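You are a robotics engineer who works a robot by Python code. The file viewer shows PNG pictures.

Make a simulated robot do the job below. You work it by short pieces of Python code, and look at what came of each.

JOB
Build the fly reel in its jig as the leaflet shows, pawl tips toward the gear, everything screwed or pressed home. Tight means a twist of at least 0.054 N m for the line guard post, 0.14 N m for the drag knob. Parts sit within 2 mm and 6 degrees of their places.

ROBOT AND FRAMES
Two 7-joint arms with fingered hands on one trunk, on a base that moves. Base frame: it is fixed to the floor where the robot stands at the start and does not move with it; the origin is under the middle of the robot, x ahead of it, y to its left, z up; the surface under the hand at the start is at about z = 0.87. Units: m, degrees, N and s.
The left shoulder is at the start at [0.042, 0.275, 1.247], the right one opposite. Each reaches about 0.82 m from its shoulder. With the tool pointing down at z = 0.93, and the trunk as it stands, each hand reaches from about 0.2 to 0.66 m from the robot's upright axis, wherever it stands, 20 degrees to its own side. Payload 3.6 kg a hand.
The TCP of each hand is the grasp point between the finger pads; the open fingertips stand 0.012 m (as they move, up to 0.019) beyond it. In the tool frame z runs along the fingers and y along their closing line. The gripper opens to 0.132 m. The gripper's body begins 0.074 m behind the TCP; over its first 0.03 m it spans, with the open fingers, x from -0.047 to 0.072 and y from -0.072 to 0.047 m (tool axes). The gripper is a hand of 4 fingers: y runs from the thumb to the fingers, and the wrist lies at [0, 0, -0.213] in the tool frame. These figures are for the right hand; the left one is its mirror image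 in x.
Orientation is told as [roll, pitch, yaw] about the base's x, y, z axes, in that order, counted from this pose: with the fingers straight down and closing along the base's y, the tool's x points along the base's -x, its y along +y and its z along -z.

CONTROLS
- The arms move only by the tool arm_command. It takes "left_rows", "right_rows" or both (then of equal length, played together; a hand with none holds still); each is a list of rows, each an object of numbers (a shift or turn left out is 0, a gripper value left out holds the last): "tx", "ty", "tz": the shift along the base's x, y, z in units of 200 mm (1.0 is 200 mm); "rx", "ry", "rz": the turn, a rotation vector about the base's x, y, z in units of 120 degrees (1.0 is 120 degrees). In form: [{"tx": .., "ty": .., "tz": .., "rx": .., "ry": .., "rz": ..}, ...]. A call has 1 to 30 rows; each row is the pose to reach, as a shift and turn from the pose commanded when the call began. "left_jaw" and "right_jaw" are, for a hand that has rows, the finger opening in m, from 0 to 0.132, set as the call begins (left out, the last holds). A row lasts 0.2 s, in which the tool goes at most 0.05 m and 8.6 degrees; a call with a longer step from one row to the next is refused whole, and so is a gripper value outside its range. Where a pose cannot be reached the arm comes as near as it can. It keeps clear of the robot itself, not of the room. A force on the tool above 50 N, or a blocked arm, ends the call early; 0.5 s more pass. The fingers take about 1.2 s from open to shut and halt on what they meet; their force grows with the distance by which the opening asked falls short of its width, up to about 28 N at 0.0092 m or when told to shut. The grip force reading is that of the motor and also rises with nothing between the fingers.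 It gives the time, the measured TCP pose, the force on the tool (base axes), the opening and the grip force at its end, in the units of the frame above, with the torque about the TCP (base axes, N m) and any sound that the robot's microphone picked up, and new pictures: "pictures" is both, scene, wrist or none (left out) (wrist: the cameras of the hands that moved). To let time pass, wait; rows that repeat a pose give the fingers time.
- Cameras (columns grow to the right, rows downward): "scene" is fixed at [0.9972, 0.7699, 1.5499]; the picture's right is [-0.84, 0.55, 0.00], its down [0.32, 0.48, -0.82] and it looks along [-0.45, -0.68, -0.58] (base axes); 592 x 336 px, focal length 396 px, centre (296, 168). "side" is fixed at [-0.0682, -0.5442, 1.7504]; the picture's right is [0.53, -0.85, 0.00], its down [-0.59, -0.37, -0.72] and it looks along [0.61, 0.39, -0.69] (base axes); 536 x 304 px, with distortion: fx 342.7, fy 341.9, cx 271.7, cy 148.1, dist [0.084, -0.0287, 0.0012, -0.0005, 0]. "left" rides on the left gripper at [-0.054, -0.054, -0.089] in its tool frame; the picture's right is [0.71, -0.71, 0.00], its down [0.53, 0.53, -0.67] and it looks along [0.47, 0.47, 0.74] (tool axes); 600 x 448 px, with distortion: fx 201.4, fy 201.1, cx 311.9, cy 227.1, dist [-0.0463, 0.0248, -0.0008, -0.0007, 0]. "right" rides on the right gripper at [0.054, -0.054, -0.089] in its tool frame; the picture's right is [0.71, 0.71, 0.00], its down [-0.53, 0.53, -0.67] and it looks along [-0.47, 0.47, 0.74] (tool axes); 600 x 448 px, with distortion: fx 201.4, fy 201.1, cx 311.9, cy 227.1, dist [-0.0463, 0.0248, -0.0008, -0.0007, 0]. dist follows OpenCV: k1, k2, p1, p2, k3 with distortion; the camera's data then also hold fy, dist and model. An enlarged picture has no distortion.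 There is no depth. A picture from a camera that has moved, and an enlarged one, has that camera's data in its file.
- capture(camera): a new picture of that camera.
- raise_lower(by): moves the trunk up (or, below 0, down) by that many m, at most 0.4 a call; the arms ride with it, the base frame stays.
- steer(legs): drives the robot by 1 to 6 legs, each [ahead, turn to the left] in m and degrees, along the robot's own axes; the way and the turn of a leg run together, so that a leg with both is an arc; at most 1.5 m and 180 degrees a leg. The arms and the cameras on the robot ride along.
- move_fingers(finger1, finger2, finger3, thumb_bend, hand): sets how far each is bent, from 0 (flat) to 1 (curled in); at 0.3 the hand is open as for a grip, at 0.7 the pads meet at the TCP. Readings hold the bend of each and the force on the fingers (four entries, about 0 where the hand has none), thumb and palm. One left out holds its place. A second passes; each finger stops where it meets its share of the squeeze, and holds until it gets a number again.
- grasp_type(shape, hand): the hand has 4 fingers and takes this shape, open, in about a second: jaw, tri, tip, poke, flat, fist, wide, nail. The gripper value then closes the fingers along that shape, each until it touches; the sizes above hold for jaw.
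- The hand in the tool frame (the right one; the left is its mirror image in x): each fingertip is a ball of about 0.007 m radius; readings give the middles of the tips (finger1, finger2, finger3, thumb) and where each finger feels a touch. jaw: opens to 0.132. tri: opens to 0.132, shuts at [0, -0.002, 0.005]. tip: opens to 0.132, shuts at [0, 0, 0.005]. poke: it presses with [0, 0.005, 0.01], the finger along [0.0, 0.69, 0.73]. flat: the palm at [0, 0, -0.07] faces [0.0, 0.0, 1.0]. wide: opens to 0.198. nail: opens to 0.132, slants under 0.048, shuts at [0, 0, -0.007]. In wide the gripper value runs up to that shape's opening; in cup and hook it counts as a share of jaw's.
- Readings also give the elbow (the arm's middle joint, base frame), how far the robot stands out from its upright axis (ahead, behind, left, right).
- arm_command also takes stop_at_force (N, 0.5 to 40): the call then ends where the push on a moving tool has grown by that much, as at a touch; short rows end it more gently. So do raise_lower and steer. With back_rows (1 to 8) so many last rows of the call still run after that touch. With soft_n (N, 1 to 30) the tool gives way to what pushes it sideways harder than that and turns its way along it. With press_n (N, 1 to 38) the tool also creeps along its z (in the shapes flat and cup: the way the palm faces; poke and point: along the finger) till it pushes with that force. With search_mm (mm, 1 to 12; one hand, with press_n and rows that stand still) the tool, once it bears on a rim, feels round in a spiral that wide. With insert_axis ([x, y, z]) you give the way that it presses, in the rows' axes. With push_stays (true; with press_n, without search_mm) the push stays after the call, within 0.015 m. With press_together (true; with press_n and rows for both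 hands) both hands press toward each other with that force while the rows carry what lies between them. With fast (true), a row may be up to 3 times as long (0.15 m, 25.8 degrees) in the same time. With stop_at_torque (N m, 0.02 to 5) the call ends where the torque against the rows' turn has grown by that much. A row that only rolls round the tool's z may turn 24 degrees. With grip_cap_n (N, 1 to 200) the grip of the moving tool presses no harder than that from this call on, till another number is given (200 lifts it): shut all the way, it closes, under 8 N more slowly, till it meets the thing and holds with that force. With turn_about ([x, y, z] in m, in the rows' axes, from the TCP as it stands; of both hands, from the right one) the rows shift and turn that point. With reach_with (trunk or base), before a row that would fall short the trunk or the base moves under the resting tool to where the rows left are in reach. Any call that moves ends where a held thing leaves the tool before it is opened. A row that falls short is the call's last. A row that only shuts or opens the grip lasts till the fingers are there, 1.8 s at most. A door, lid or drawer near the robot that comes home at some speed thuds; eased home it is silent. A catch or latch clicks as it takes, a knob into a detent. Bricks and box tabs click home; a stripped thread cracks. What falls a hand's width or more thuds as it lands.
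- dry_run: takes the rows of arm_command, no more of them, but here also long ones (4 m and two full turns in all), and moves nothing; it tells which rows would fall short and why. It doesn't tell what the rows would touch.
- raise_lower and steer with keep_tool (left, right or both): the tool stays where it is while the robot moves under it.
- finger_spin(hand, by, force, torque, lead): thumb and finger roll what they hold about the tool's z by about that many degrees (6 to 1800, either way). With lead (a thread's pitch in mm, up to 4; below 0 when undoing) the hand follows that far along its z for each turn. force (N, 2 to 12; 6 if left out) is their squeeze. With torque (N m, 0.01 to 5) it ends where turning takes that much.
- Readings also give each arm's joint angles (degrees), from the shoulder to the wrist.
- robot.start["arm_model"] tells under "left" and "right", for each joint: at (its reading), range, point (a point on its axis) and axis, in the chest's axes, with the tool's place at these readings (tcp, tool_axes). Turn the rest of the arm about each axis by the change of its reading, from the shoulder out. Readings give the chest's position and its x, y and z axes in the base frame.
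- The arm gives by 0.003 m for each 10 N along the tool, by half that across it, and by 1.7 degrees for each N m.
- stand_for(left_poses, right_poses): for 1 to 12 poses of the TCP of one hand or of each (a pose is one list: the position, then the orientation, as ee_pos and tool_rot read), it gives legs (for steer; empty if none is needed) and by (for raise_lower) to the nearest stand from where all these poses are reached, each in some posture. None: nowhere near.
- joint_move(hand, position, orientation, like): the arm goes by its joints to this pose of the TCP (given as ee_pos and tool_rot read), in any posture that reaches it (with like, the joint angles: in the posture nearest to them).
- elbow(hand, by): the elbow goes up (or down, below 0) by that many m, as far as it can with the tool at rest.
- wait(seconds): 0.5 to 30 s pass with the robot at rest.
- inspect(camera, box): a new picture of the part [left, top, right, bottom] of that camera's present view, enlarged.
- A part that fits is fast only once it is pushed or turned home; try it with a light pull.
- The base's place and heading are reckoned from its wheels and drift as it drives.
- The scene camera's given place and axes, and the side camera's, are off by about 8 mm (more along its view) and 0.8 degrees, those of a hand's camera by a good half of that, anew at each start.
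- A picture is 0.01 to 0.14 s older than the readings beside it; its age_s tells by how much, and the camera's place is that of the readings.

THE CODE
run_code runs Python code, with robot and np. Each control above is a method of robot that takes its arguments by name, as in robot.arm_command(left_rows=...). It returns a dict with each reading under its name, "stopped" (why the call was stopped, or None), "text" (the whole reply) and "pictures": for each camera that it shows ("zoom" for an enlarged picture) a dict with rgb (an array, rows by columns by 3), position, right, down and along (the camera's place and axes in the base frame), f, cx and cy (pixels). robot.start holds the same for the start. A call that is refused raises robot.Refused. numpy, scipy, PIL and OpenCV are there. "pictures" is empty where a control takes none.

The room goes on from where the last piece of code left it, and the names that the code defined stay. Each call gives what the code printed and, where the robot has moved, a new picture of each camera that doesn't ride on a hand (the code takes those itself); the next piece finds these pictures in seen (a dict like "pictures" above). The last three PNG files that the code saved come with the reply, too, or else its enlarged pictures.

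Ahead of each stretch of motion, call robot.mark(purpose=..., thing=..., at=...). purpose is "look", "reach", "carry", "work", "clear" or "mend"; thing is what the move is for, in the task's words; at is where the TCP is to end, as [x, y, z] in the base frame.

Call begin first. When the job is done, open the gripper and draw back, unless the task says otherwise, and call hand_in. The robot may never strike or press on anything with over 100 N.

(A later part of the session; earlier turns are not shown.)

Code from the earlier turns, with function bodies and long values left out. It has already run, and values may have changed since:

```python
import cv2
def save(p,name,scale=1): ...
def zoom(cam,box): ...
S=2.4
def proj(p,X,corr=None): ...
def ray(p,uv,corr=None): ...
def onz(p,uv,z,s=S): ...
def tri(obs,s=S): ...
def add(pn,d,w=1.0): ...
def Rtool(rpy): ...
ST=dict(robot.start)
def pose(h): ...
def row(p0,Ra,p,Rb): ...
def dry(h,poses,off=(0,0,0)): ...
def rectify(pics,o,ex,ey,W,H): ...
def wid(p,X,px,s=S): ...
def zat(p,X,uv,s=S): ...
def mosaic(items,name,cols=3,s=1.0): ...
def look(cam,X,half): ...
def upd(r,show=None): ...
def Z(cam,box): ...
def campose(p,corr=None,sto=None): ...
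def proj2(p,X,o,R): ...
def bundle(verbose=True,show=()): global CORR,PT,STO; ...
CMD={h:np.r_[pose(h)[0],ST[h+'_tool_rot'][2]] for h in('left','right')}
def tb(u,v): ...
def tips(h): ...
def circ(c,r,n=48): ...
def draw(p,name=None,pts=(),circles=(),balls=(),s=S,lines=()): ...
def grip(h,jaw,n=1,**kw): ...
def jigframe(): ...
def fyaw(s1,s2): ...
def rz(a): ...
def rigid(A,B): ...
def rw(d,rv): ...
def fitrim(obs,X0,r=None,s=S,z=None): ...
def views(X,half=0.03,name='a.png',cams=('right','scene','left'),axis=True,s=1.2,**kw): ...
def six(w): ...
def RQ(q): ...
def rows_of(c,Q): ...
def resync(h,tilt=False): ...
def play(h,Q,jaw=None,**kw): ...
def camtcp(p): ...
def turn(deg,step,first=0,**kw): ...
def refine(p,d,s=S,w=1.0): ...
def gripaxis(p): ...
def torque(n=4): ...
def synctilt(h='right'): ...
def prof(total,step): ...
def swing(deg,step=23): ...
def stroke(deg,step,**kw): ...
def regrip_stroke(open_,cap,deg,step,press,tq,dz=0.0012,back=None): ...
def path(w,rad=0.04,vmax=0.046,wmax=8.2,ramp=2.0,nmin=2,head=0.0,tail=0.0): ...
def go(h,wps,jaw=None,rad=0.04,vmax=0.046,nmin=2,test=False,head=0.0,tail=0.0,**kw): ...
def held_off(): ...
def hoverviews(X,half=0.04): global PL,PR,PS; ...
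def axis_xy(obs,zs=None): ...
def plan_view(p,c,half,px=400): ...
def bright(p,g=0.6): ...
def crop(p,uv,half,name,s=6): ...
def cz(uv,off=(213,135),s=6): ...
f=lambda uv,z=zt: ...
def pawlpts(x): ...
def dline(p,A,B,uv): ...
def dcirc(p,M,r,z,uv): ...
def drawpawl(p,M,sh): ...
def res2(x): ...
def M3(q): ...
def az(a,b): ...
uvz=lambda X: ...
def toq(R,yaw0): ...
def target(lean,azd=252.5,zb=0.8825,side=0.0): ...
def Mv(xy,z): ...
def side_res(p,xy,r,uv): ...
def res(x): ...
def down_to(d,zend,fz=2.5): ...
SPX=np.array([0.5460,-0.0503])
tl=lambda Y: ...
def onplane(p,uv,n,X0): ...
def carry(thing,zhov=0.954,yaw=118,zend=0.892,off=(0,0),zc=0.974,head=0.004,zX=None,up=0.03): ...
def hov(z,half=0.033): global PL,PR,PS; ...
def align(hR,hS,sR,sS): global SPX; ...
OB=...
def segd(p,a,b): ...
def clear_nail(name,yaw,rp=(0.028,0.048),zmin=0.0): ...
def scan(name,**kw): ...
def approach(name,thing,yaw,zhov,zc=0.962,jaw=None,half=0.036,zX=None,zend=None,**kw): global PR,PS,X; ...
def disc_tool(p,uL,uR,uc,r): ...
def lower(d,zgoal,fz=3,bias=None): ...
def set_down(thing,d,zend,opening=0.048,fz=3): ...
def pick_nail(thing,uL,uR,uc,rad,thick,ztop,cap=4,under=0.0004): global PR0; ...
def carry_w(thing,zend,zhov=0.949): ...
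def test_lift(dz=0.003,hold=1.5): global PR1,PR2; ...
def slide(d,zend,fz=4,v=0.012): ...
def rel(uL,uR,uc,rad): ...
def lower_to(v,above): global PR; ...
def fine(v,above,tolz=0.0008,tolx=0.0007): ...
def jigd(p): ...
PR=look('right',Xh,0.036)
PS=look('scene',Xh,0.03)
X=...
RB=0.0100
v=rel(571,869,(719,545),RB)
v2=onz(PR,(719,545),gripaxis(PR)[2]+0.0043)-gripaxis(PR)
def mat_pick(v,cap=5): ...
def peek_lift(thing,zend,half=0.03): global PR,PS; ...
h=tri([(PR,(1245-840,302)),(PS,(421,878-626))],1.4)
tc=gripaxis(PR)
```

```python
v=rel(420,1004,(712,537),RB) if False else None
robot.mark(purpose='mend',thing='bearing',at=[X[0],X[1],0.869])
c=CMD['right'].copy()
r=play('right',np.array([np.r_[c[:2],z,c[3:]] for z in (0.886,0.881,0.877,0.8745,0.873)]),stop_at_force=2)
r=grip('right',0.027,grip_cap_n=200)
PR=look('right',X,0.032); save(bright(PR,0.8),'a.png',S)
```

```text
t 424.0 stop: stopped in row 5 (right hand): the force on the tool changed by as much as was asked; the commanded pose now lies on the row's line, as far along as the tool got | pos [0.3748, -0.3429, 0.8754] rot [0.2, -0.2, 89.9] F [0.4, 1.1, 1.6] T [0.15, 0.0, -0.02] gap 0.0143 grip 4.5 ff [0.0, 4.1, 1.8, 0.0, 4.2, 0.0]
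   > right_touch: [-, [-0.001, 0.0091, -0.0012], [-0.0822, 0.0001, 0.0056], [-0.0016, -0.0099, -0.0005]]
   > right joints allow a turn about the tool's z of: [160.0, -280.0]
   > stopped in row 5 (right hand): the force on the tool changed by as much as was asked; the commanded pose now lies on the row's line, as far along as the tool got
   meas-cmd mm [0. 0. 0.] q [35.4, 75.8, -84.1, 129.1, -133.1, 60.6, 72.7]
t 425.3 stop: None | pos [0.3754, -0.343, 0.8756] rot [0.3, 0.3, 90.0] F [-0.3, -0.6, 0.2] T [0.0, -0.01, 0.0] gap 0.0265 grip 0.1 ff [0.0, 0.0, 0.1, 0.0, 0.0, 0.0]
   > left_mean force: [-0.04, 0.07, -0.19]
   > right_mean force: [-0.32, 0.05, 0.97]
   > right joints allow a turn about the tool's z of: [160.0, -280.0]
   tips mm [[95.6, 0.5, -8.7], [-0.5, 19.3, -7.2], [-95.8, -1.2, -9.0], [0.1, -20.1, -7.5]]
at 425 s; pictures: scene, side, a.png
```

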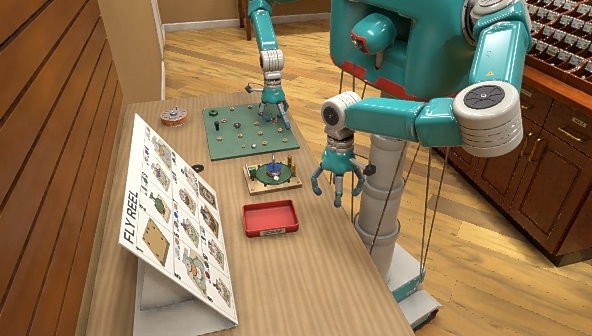

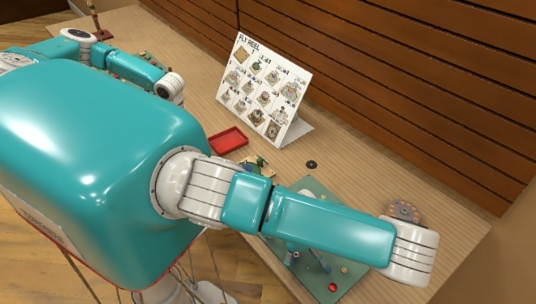

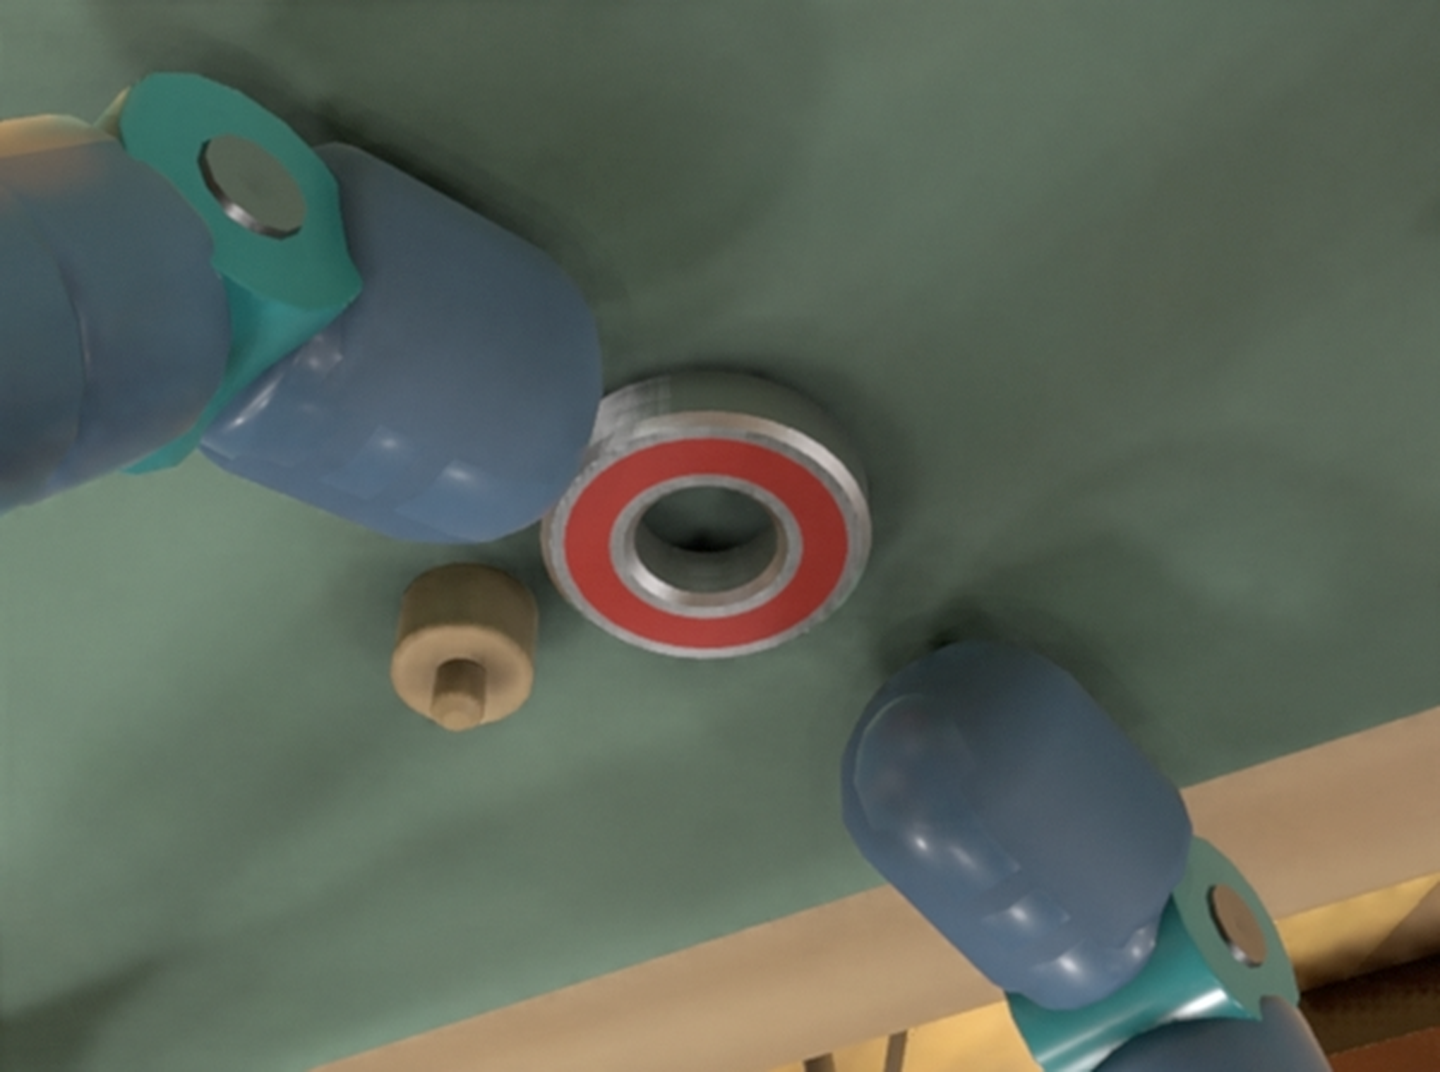

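```python
v=rel(541,872,(706,545),RB); v2=onz(PR,(706,545),0.875)-gripaxis(PR); print(v2*1000); v=(v+v2)/2
c=CMD['right'].copy(); e=c+np.r_[v[:2],v[2]-0.005,0,0,0]
r=play('right',np.array([np.r_[e[:2],c[2]+(e[2]-c[2])*a,c[3:]] for a in (0.3,0.7,1.0)]),stop_at_force=4)
r=upd(robot.arm_command(right_rows=[{'tx':0.0}]*4,press_n=6),'right'); resync('right')
PR=look('right',X,0.032); save(bright(PR,0.8),'a.png',S); print(r['right_fingertips'])
```

```text
top centre in tool mm [-2.03 -0.82 -0.11] base [0.83 2.04 0.1 ] disc [ 0.3754 -0.3414  0.8752]
[ 0.693   2.1696 -0.1142]
t 426.3 stop: None | pos [0.3747, -0.3412, 0.8708] rot [0.3, 0.3, 90.0] F [-0.1, -0.5, -0.4] T [-0.01, -0.02, -0.01] gap 0.027 grip 0.1 ff [0.1, 0.0, 0.1, 0.0, 0.0, 0.0]
   > right joints allow a turn about the tool's z of: [160.0, -290.0]
   meas-cmd mm [-0.9 -0.4  0.4] q [35.2, 74.7, -84.2, 128.4, -133.7, 61.0, 73.0]
t 427.6 stop: None | pos [0.3754, -0.3399, 0.869] rot [0.1, 0.2, 90.0] F [1.1, -0.9, 5.7] T [-0.04, 0.03, -0.03] gap 0.0274 grip 0.0 ff [0.0, 3.0, 0.0, 0.0, 3.0, 0.0]
   > left_mean force: [0.21, 0.37, -0.08]
   > right_mean force: [0.25, -0.28, 4.7]
   > right_touch: [-, [0.0005, 0.0184, -0.0003], -, [0.0002, -0.0196, -0.0009]]
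   > right joints allow a turn about the tool's z of: [160.0, -290.0]
[[0.0961, -0.0004, -0.0091], [-0.0005, 0.0193, -0.0072], [-0.0958, -0.0012, -0.009], [0.0001, -0.0201, -0.0075]]
at 428 s; pictures: scene, side, a.png
```

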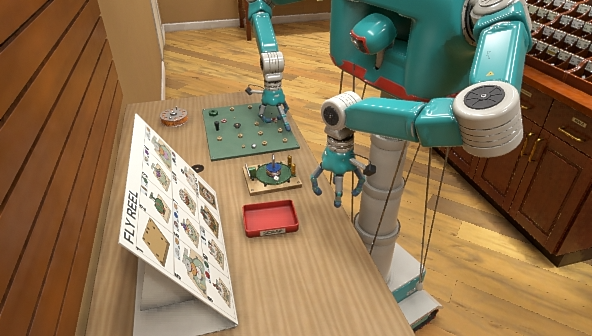

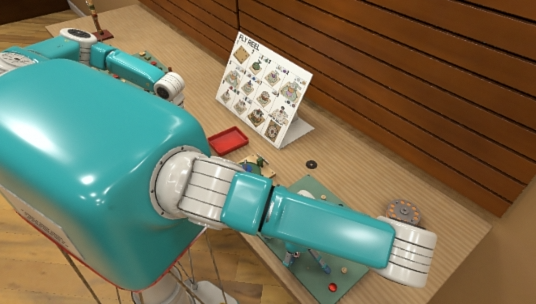

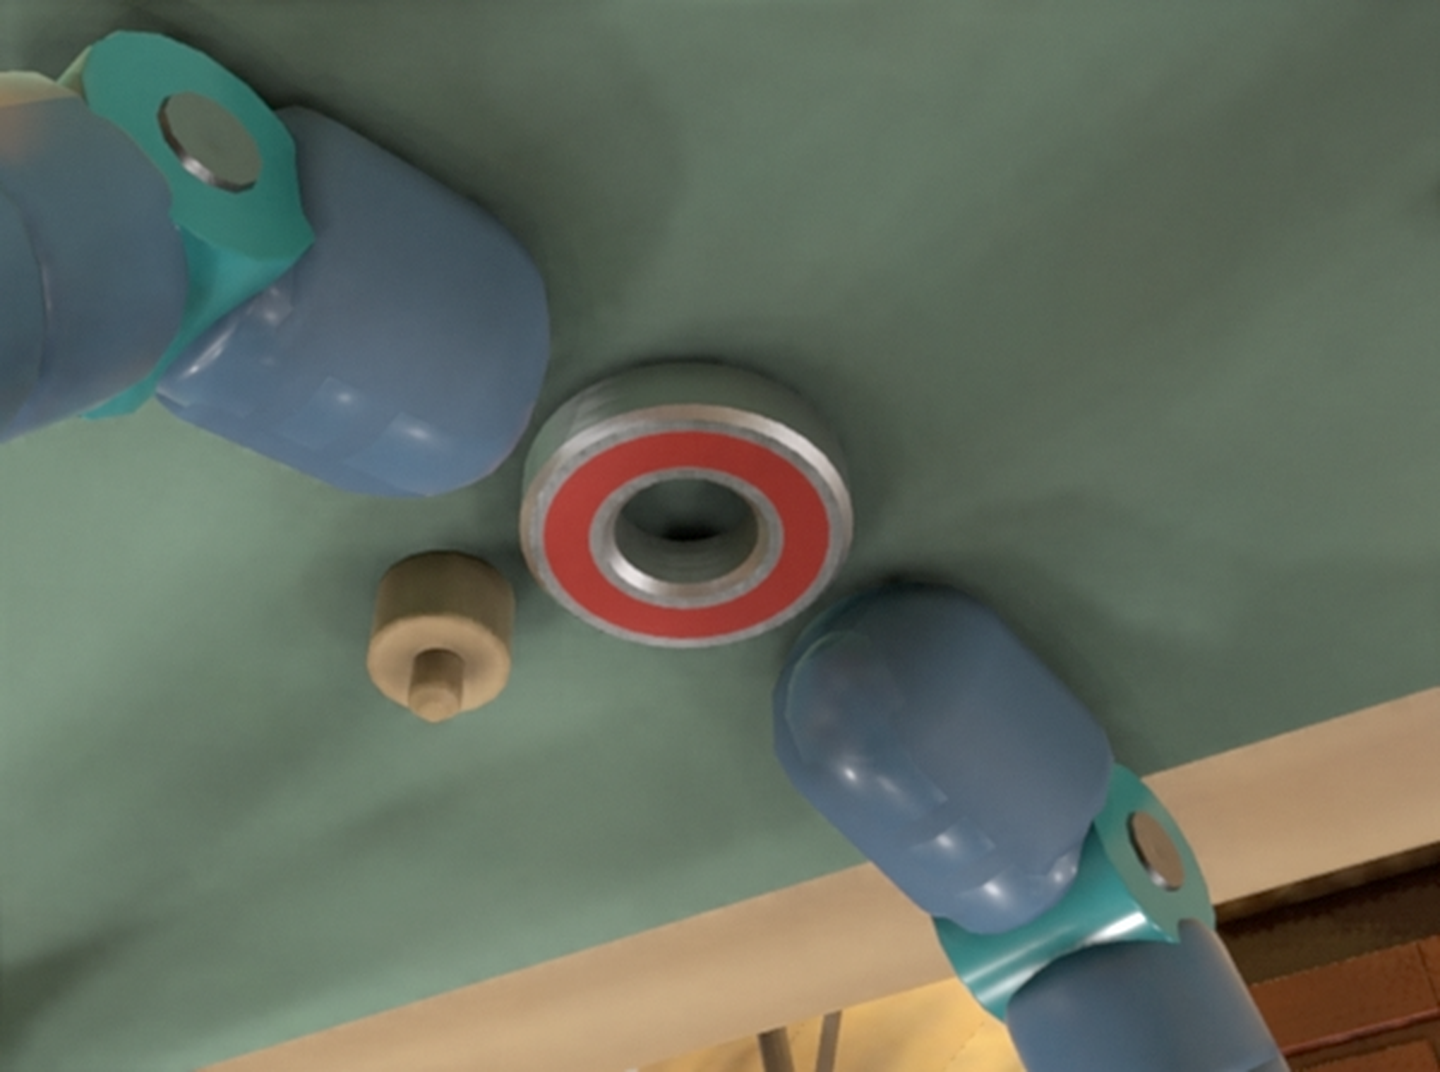

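```python
v=rel(519,854,(686,537),RB)
r=upd(robot.arm_command(right_rows=[rw([0,0,0.0006],[0,0,0])]*2,press_n=1),'right'); resync('right')
r=grip('right',0.0,grip_cap_n=3,press_n=1)
for i in range(3):
    if r['right_finger_force']>2.2: break
    r=upd(robot.arm_command(right_rows=[{'tx':0.0}]*2),'right'); print(r['right_fingertips'])
PR=look('right',X,0.032); save(bright(PR,0.8),'a.png',S)
```

```text
top centre in tool mm [ 0.73  0.06 -6.46] base [-0.05 -0.71  6.47] disc [ 0.3772 -0.3416  0.8761]
t 428.5 stop: None | pos [0.3746, -0.3407, 0.8693] rot [0.2, 0.3, 90.0] F [0.2, 0.1, 3.2] T [-0.02, 0.0, -0.02] gap 0.0262 grip 0.1 ff [0.0, 1.6, 0.0, 0.0, 1.5, 0.0]
   > right_touch: [-, [-0.0017, 0.0168, 0.0002], -, [-0.0007, -0.0192, 0.0002]]
   > right joints allow a turn about the tool's z of: [160.0, -290.0]
t 429.2 stop: None | pos [0.3758, -0.3409, 0.8696] rot [0.4, 0.3, 90.0] F [-1.0, -0.6, 1.9] T [0.03, 0.03, 0.0] gap 0.0137 grip 3.1 ff [0.0, 3.6, 0.0, 0.1, 2.4, 0.0]
   > right_touch: [-, [0.0005, 0.0096, -0.0031], -, [0.0001, -0.01, -0.0038]]
   > right joints allow a turn about the tool's z of: [160.0, -290.0]
   tips mm [[96.1, -0.4, -9.1], [0.7, 14.2, -6.0], [-95.8, -1.2, -9.0], [0.4, -14.3, -6.0]]
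at 429 s; pictures: scene, side, a.png
```

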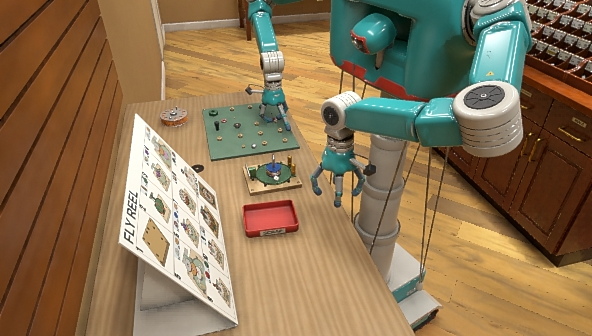

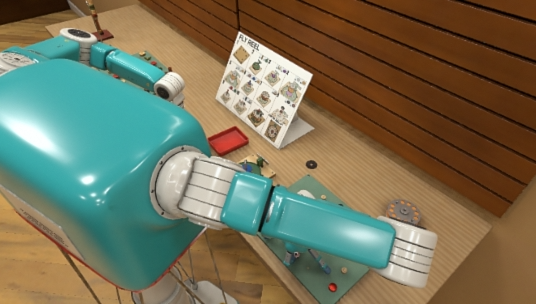

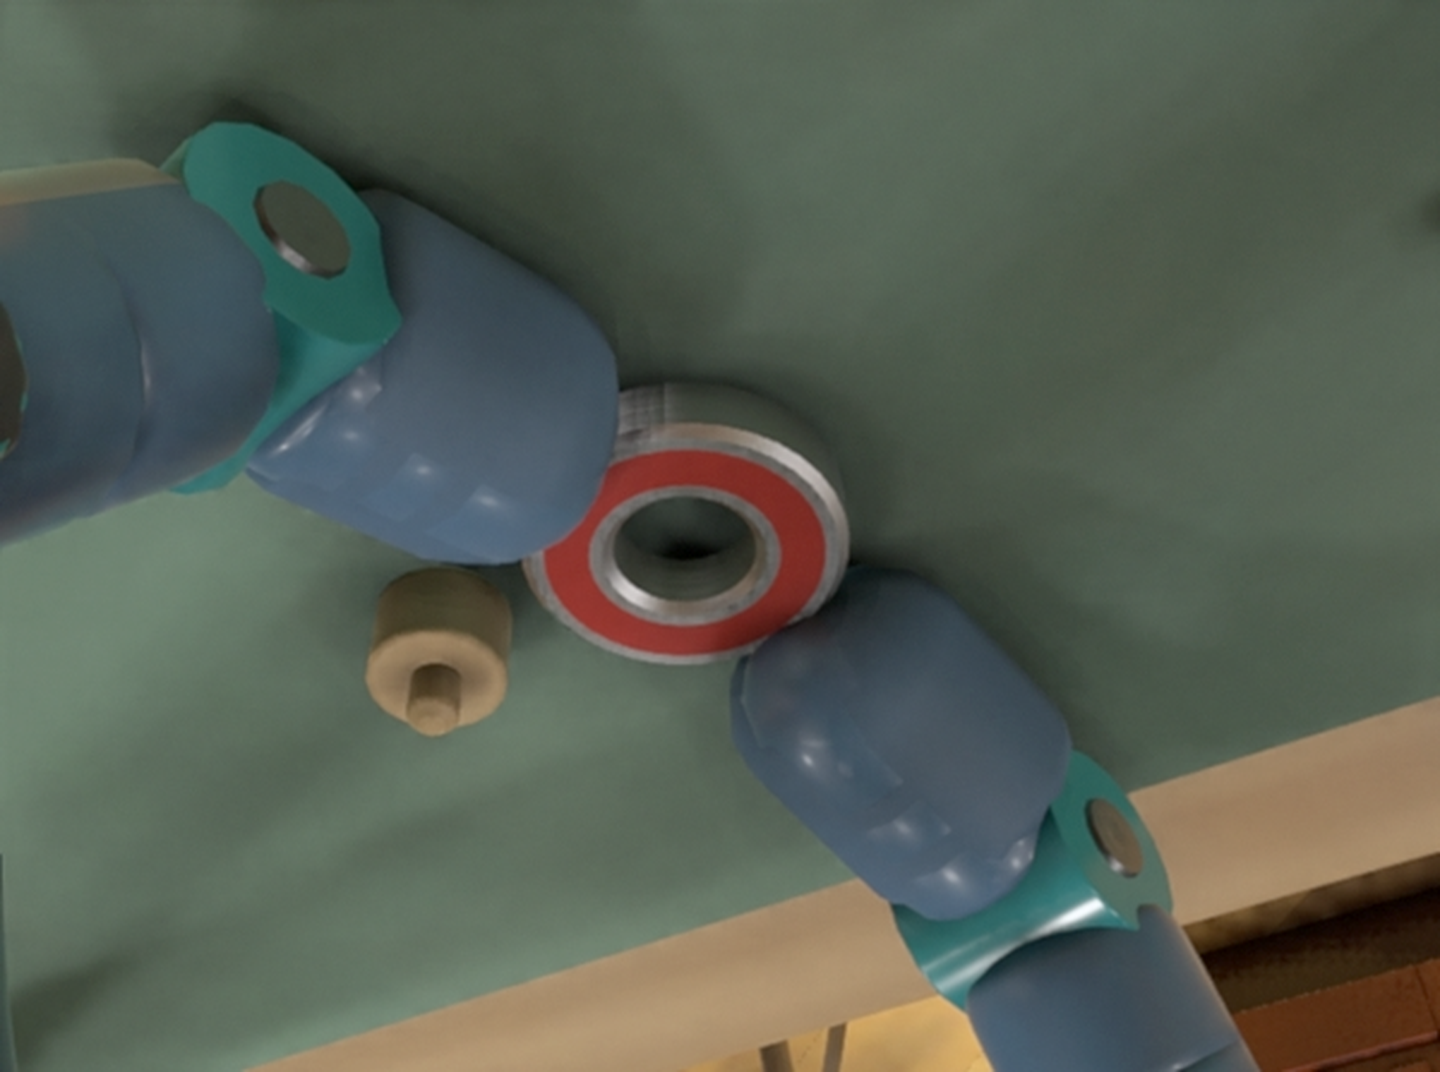

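```python
import inspect as _i
r=peek_lift('bearing',0.899)
print(ST['right_fingertips'], r['text'])
```

```text
t 430.4 stop: None | pos [0.376, -0.3406, 0.8903] rot [0.3, 0.3, 90.0] F [0.2, -0.4, 0.4] T [0.01, 0.0, 0.02] gap 0.0143 grip 2.8 ff [0.0, 2.6, 0.1, 0.0, 2.7, 0.0]
   > right_touch: [-, [0.0001, 0.0092, -0.0009], -, [0.0003, -0.0095, -0.0009]]
   > right joints allow a turn about the tool's z of: [160.0, -280.0]
   meas-cmd mm [ 0.2  0.3 -0.3] q [36.3, 76.9, -82.8, 131.6, -131.6, 62.6, 73.0]
[[0.087, 0.0002, -0.0022], [-0.0005, 0.0142, -0.0068], [-0.0871, 0.0, -0.0025], [-0.0002, -0.0135, -0.0073]]
[[0.087, 0.0002, -0.0022], [-0.0005, 0.0142, -0.0068], [-0.0871, 0.0, -0.0025], [-0.0002, -0.0135, -0.0073]] time: 430.4
left_ee_pos: [0.504, 0.1843, 0.9529]
left_tool_rot: [0.1, -0.3, 144.8]
left_contact_force: [-0.2, 0.3, -0.2]
left_ft_torque: [-0.01, 0.0, 0.01]
left_finger_gap: 0.0694
left_finger_force: 0.0
left_shape: jaw
left_bend: [0.49, 0.49, 0.49, 0.49]
left_finger forces: [0.0, 0.1, 0.0, 0.1, 0.0, 0.0]
left_fingertips: [[-0.0405, -0.0008, 0.0052], [-0.0002, 0.0406, 0.0056], [0.0408, -0.0003, 0.0053], [-0.0001, -0.0408, 0.0048]]
left_joint angles: [61.8, 49.4, -81.6, 114.8, -111.3, 76.6, 134.6]
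left_elbow: [0.4297, 0.4524, 1.2456]
right_ee_pos: [0.376, -0.3406, 0.8903]
right_tool_rot: [0.3, 0.3, 90.0]
right_contact_force: [0.2, -0.4, 0.4]
right_ft_torque: [0.01, 0.0, 0.02]
right_finger_gap: 0.0143
right_finger_force: 2.8
right_shape: nail
right_bend: [0.16, 0.71, 0.15, 0.59]
right_finger forces: [0.0, 2.6, 0.1, 0.0, 2.7, 0.0]
right_fingertips: [[0.087, 0.0002, -0.0022], [-0.0005, 0.0142, -0.0068], [-0.0871, 0.0, -0.0025], [-0.0002, -0.0135, -0.0073]]
right_touch: [-, [0.0001, 0.0092, -0.0009], -, [0.0003, -0.0095, -0.0009]]
right_joint angles: [36.3, 76.9, -82.8, 131.6, -131.6, 62.6, 73.0]
right_elbow: [0.2814, -0.5707, 1.2562]
right joints allow a turn about the tool's z of: [160.0, -280.0]
trunk travel left (down, up): [-0.591, 0.084]
robot x, y, heading: [0.1386, 0.0019, -0.1]
stands out: [0.422, 0.261, 0.519, 0.637]
chest position: [0.1436, -0.0003, 1.3136]
chest axes: [[1.0, -0.0021, -0.0024], [0.0021, 1.0, 0.0], [0.0024, 0.0, 1.0]]
at 430 s; pictures: scene, side, b.png
```

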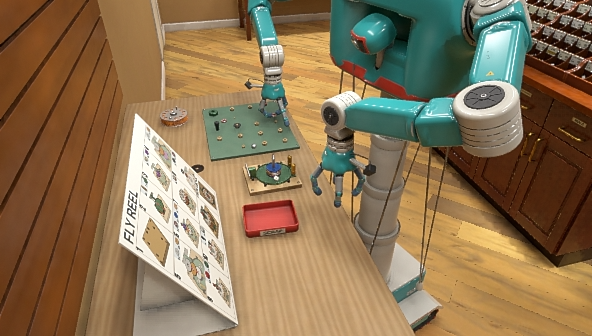

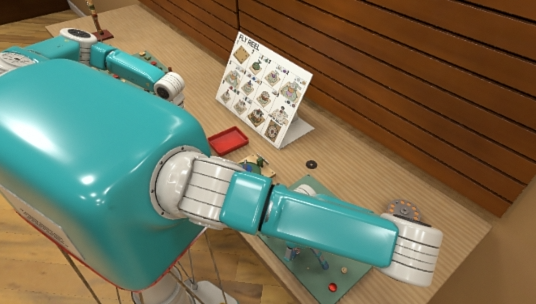

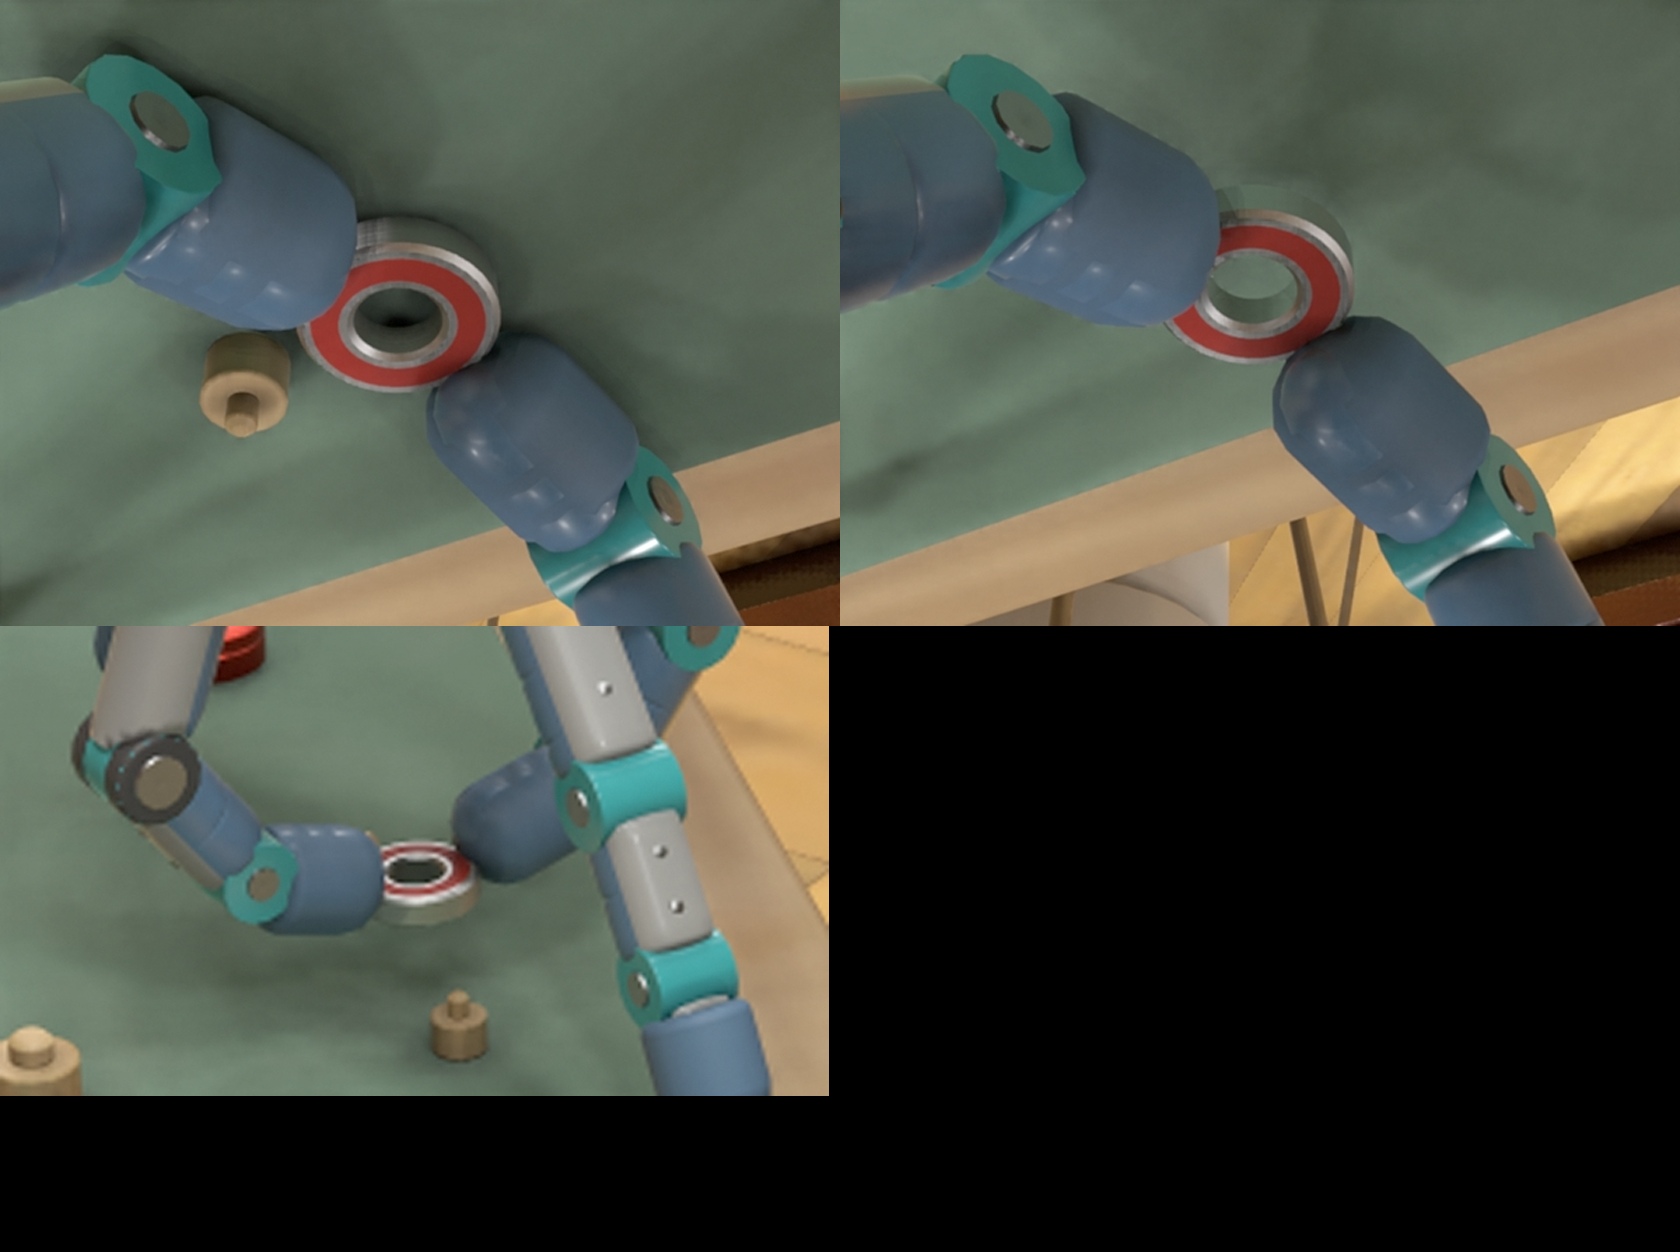

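```python
Xh=pose('right')[0]+[0,0,0.001]
P1=PR
P2=look('right',Xh,0.02); P3=look('scene',Xh,0.014); P4=look('left',Xh,0.014); P5=look('side',Xh,0.016)
mosaic([draw(bright(p,0.8),s=1.4) for p in (P2,P3,P4,P5)],'b.png',2)
print(P2.get('age_s'), P2['rgb'].shape)
```

```text
0.081 (447, 600, 3)
at 430 s; pictures: b.png
```

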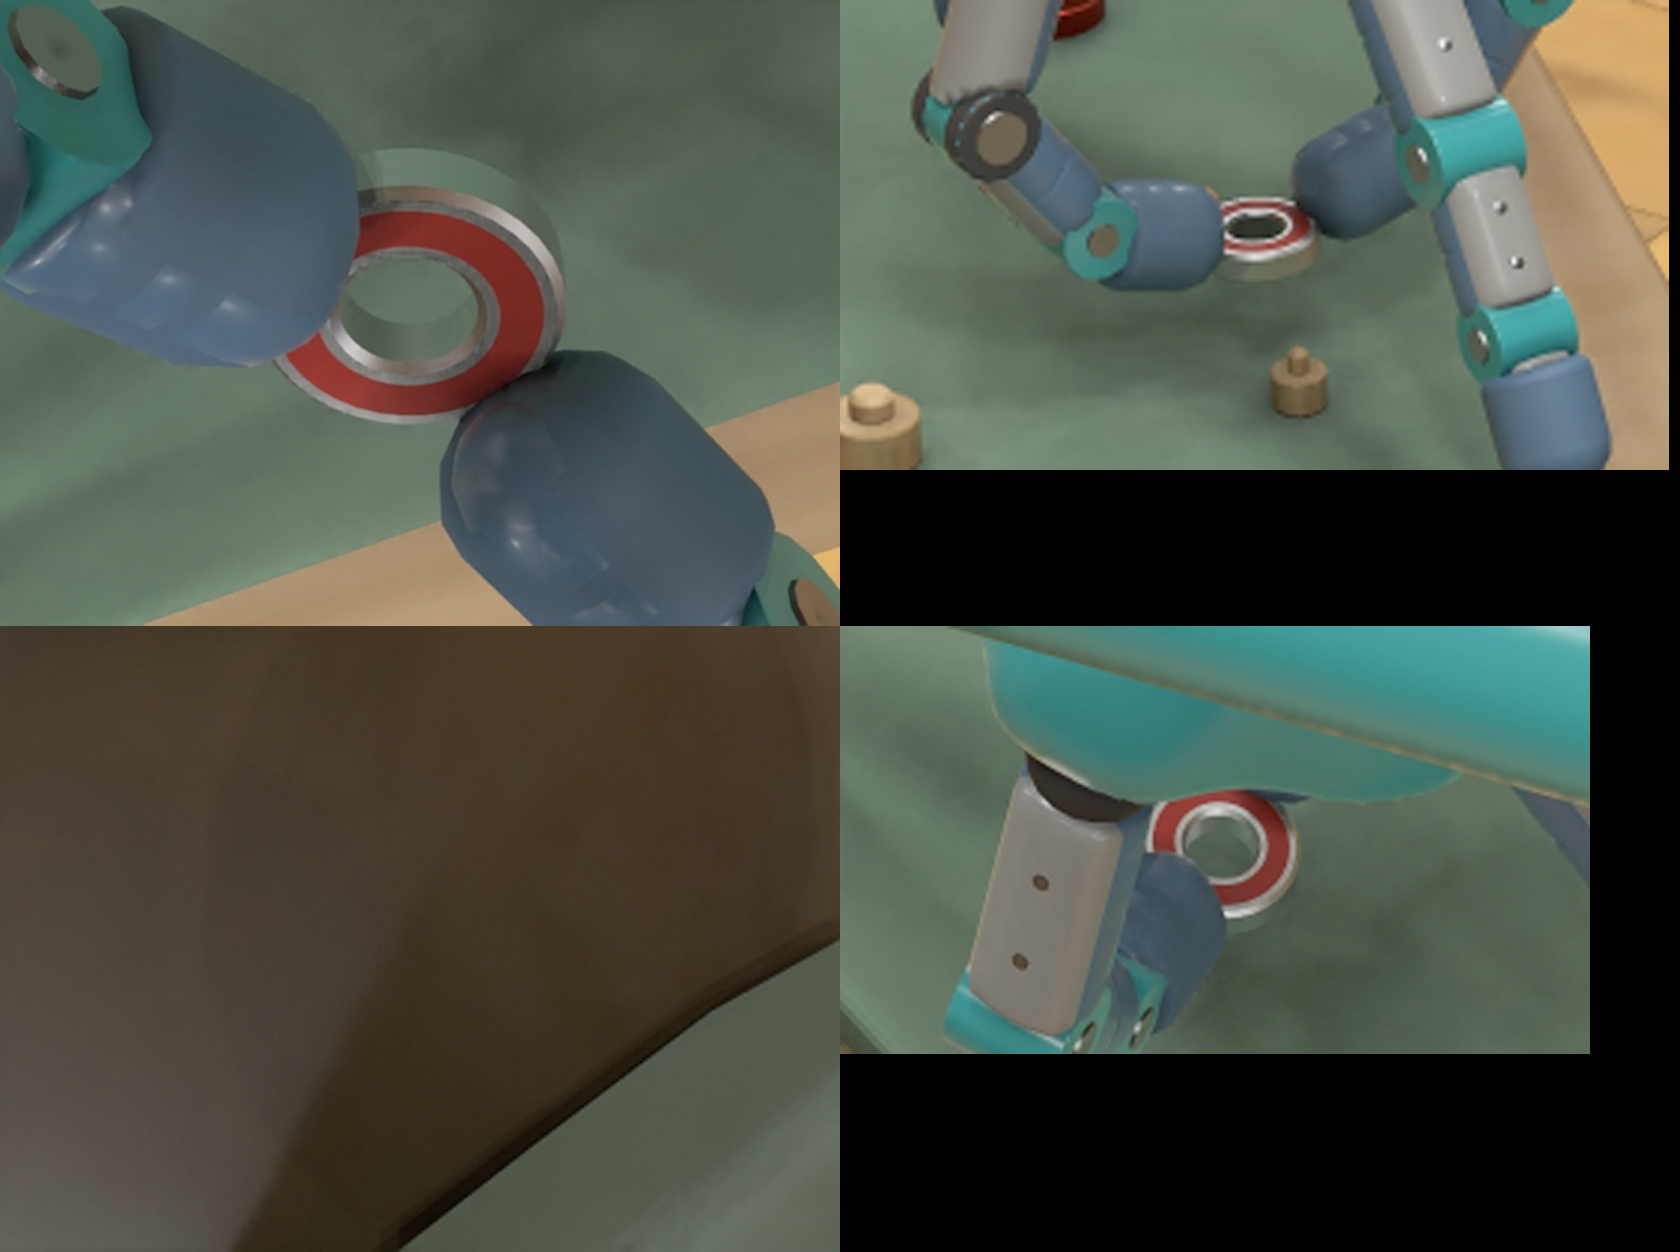

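```python
k=S/1.4
tc=gripaxis(P2); Ra=pose('right')[1]
o,d=ray(P2,np.array([410,314])/1.4)
for z in (0.004,0.003,0.002,0.001,0,-0.001):
    q=o+d*(tc[2]+z-o[2])/d[2]; rr=proj(P2,circ(q-[0,0,0.0006],0.010))*1.4
    print(z,((q-tc)@Ra*1000).round(2), rr[:,0].max().round(1), rr[:,1].max().round(1))
r=upd(robot.wait(seconds=0.5),'right'); print(r['right_fingertips'])
P6=look('right',Xh,0.02)
mosaic([draw(bright(p,0.8),s=1.4) for p in (P2,P6)],'b.png',2)
```

```text
0.004 [ 1.76 -1.83 -4.  ] 571.4 421.5
0.003 [ 1.13 -1.18 -3.  ] 569.6 420.3
0.002 [ 0.5  -0.54 -2.  ] 567.7 419.2
0.001 [-0.13  0.1  -1.  ] 566.0 418.1
0 [-0.75  0.74 -0.  ] 564.2 417.0
-0.001 [-1.38  1.38  1.  ] 562.5 415.9
t 430.9 stop: None | pos [0.376, -0.3406, 0.8901] rot [0.3, 0.3, 90.0] F [0.0, -0.3, 0.3] T [0.01, 0.01, 0.03] gap 0.0137 grip 2.7 ff [0.1, 2.7, 0.0, 0.1, 2.8, 0.0]
   > left_mean force: [0.02, 0.06, -0.06]
   > right_mean force: [-0.39, 0.07, -0.46]
   > right_touch: [-, [-0.0002, 0.0084, -0.0009], -, [0.0004, -0.0097, -0.001]]
[[0.0856, 0.0006, -0.0023], [-0.0005, 0.0142, -0.0068], [-0.0871, 0.0, -0.0025], [-0.0002, -0.0135, -0.0073]]
at 431 s; pictures: scene, side, b.png
```

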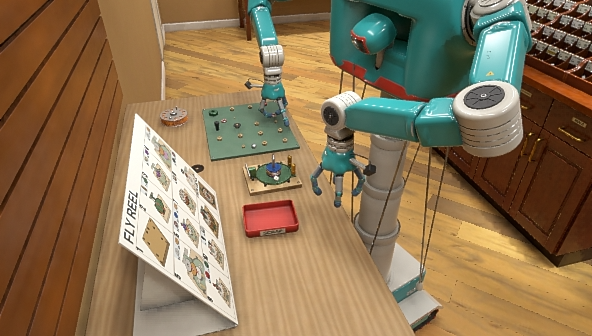

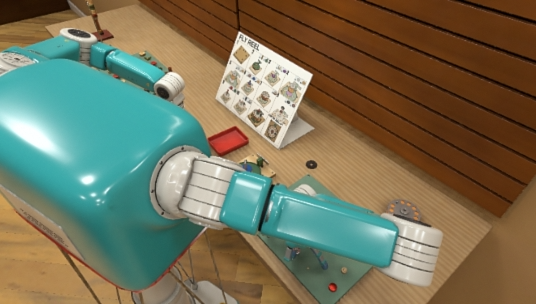

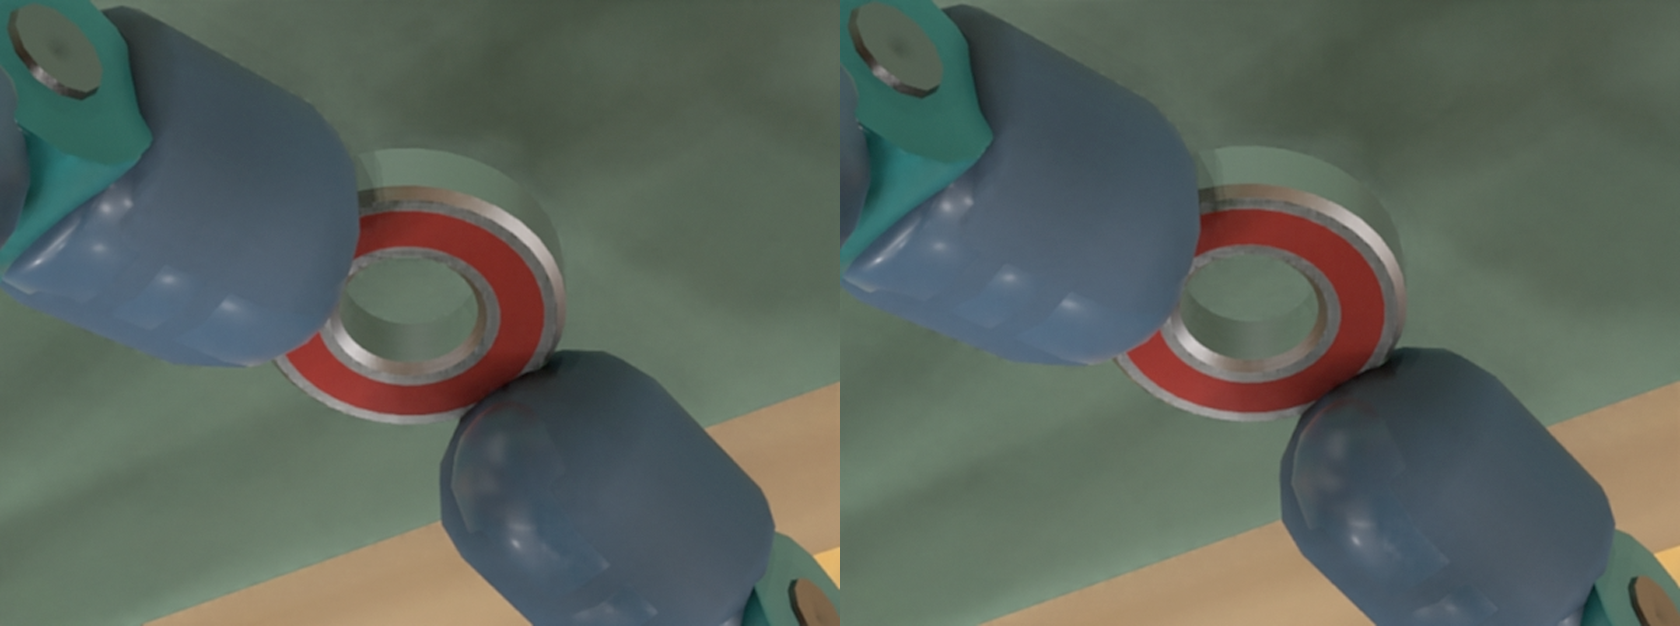

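```python
def shift(pa,pb,box,s=1.4):
    x0,y0,x1,y1=[int(v/s) for v in box]
    a=cv2.cvtColor(pa['rgb'],cv2.COLOR_RGB2GRAY).astype(np.float32); b=cv2.cvtColor(pb['rgb'],cv2.COLOR_RGB2GRAY).astype(np.float32)
    M=np.eye(2,3,dtype=np.float32); M[0,2]=x0; M[1,2]=y0
    cc,M=cv2.findTransformECC(a[y0:y1,x0:x1],b,M,cv2.MOTION_TRANSLATION,(3,200,1e-6),None,3)
    return (M[:,2]-[x0,y0]).round(2)
for nm,b in (('bearing',(370,170,560,340)),('bearing lo',(300,375,435,430)),('f1',(10,10,250,300)),('f2',(450,420,830,620))):
    print(nm,shift(P2,P6,b))
print(P2['f'],P2['cx'],P2['cy'],P6['cx'],P6['cy'],P2['age_s'],P6['age_s'])
```

```text
bearing [ 0.51 -1.44]
bearing lo [ 0.1  -1.88]
f1 [ 0.48 -1.24]
f2 [ 0.16 -1.87]
1331.5 271.3 217.0 271.3 215.5 0.081 0.092
at 431 s; pictures: none, as the robot has not moved
```

```python
r=carry('bearing',zhov=0.951,zend=0.9015,zc=0.968,head=0.005,up=0.03,zX=0.947)
OB.pop('bear1',None); print(r['right_touch'])
```

```text
t 434.0 stop: None | pos [0.5463, -0.0499, 0.9517] rot [0.5, 0.2, 118.0] F [0.5, 0.4, -0.2] T [0.02, -0.02, -0.01] gap 0.0136 grip 2.9 ff [0.1, 2.5, 0.0, 0.1, 2.6, 0.0]
   > right_touch: [-, [0.0001, 0.0098, -0.0011], -, [0.0003, -0.0106, -0.0009]]
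   > right joints allow a turn about the tool's z of: [150.0, -220.0]
   meas-cmd mm [0.3 0.4 0.7] q [67.2, 23.9, -78.6, 91.0, -109.8, 81.8, 52.1]
[[0.0856, 0.0006, -0.0023], [-0.0006, 0.013, -0.0078], [-0.0857, -0.0007, -0.002], [-0.0002, -0.0135, -0.0073]]
[None, [0.0001, 0.0098, -0.0011], None, [0.0003, -0.0106, -0.0009]]
at 434 s; pictures: scene, side, a.png, b.png, c.png
```

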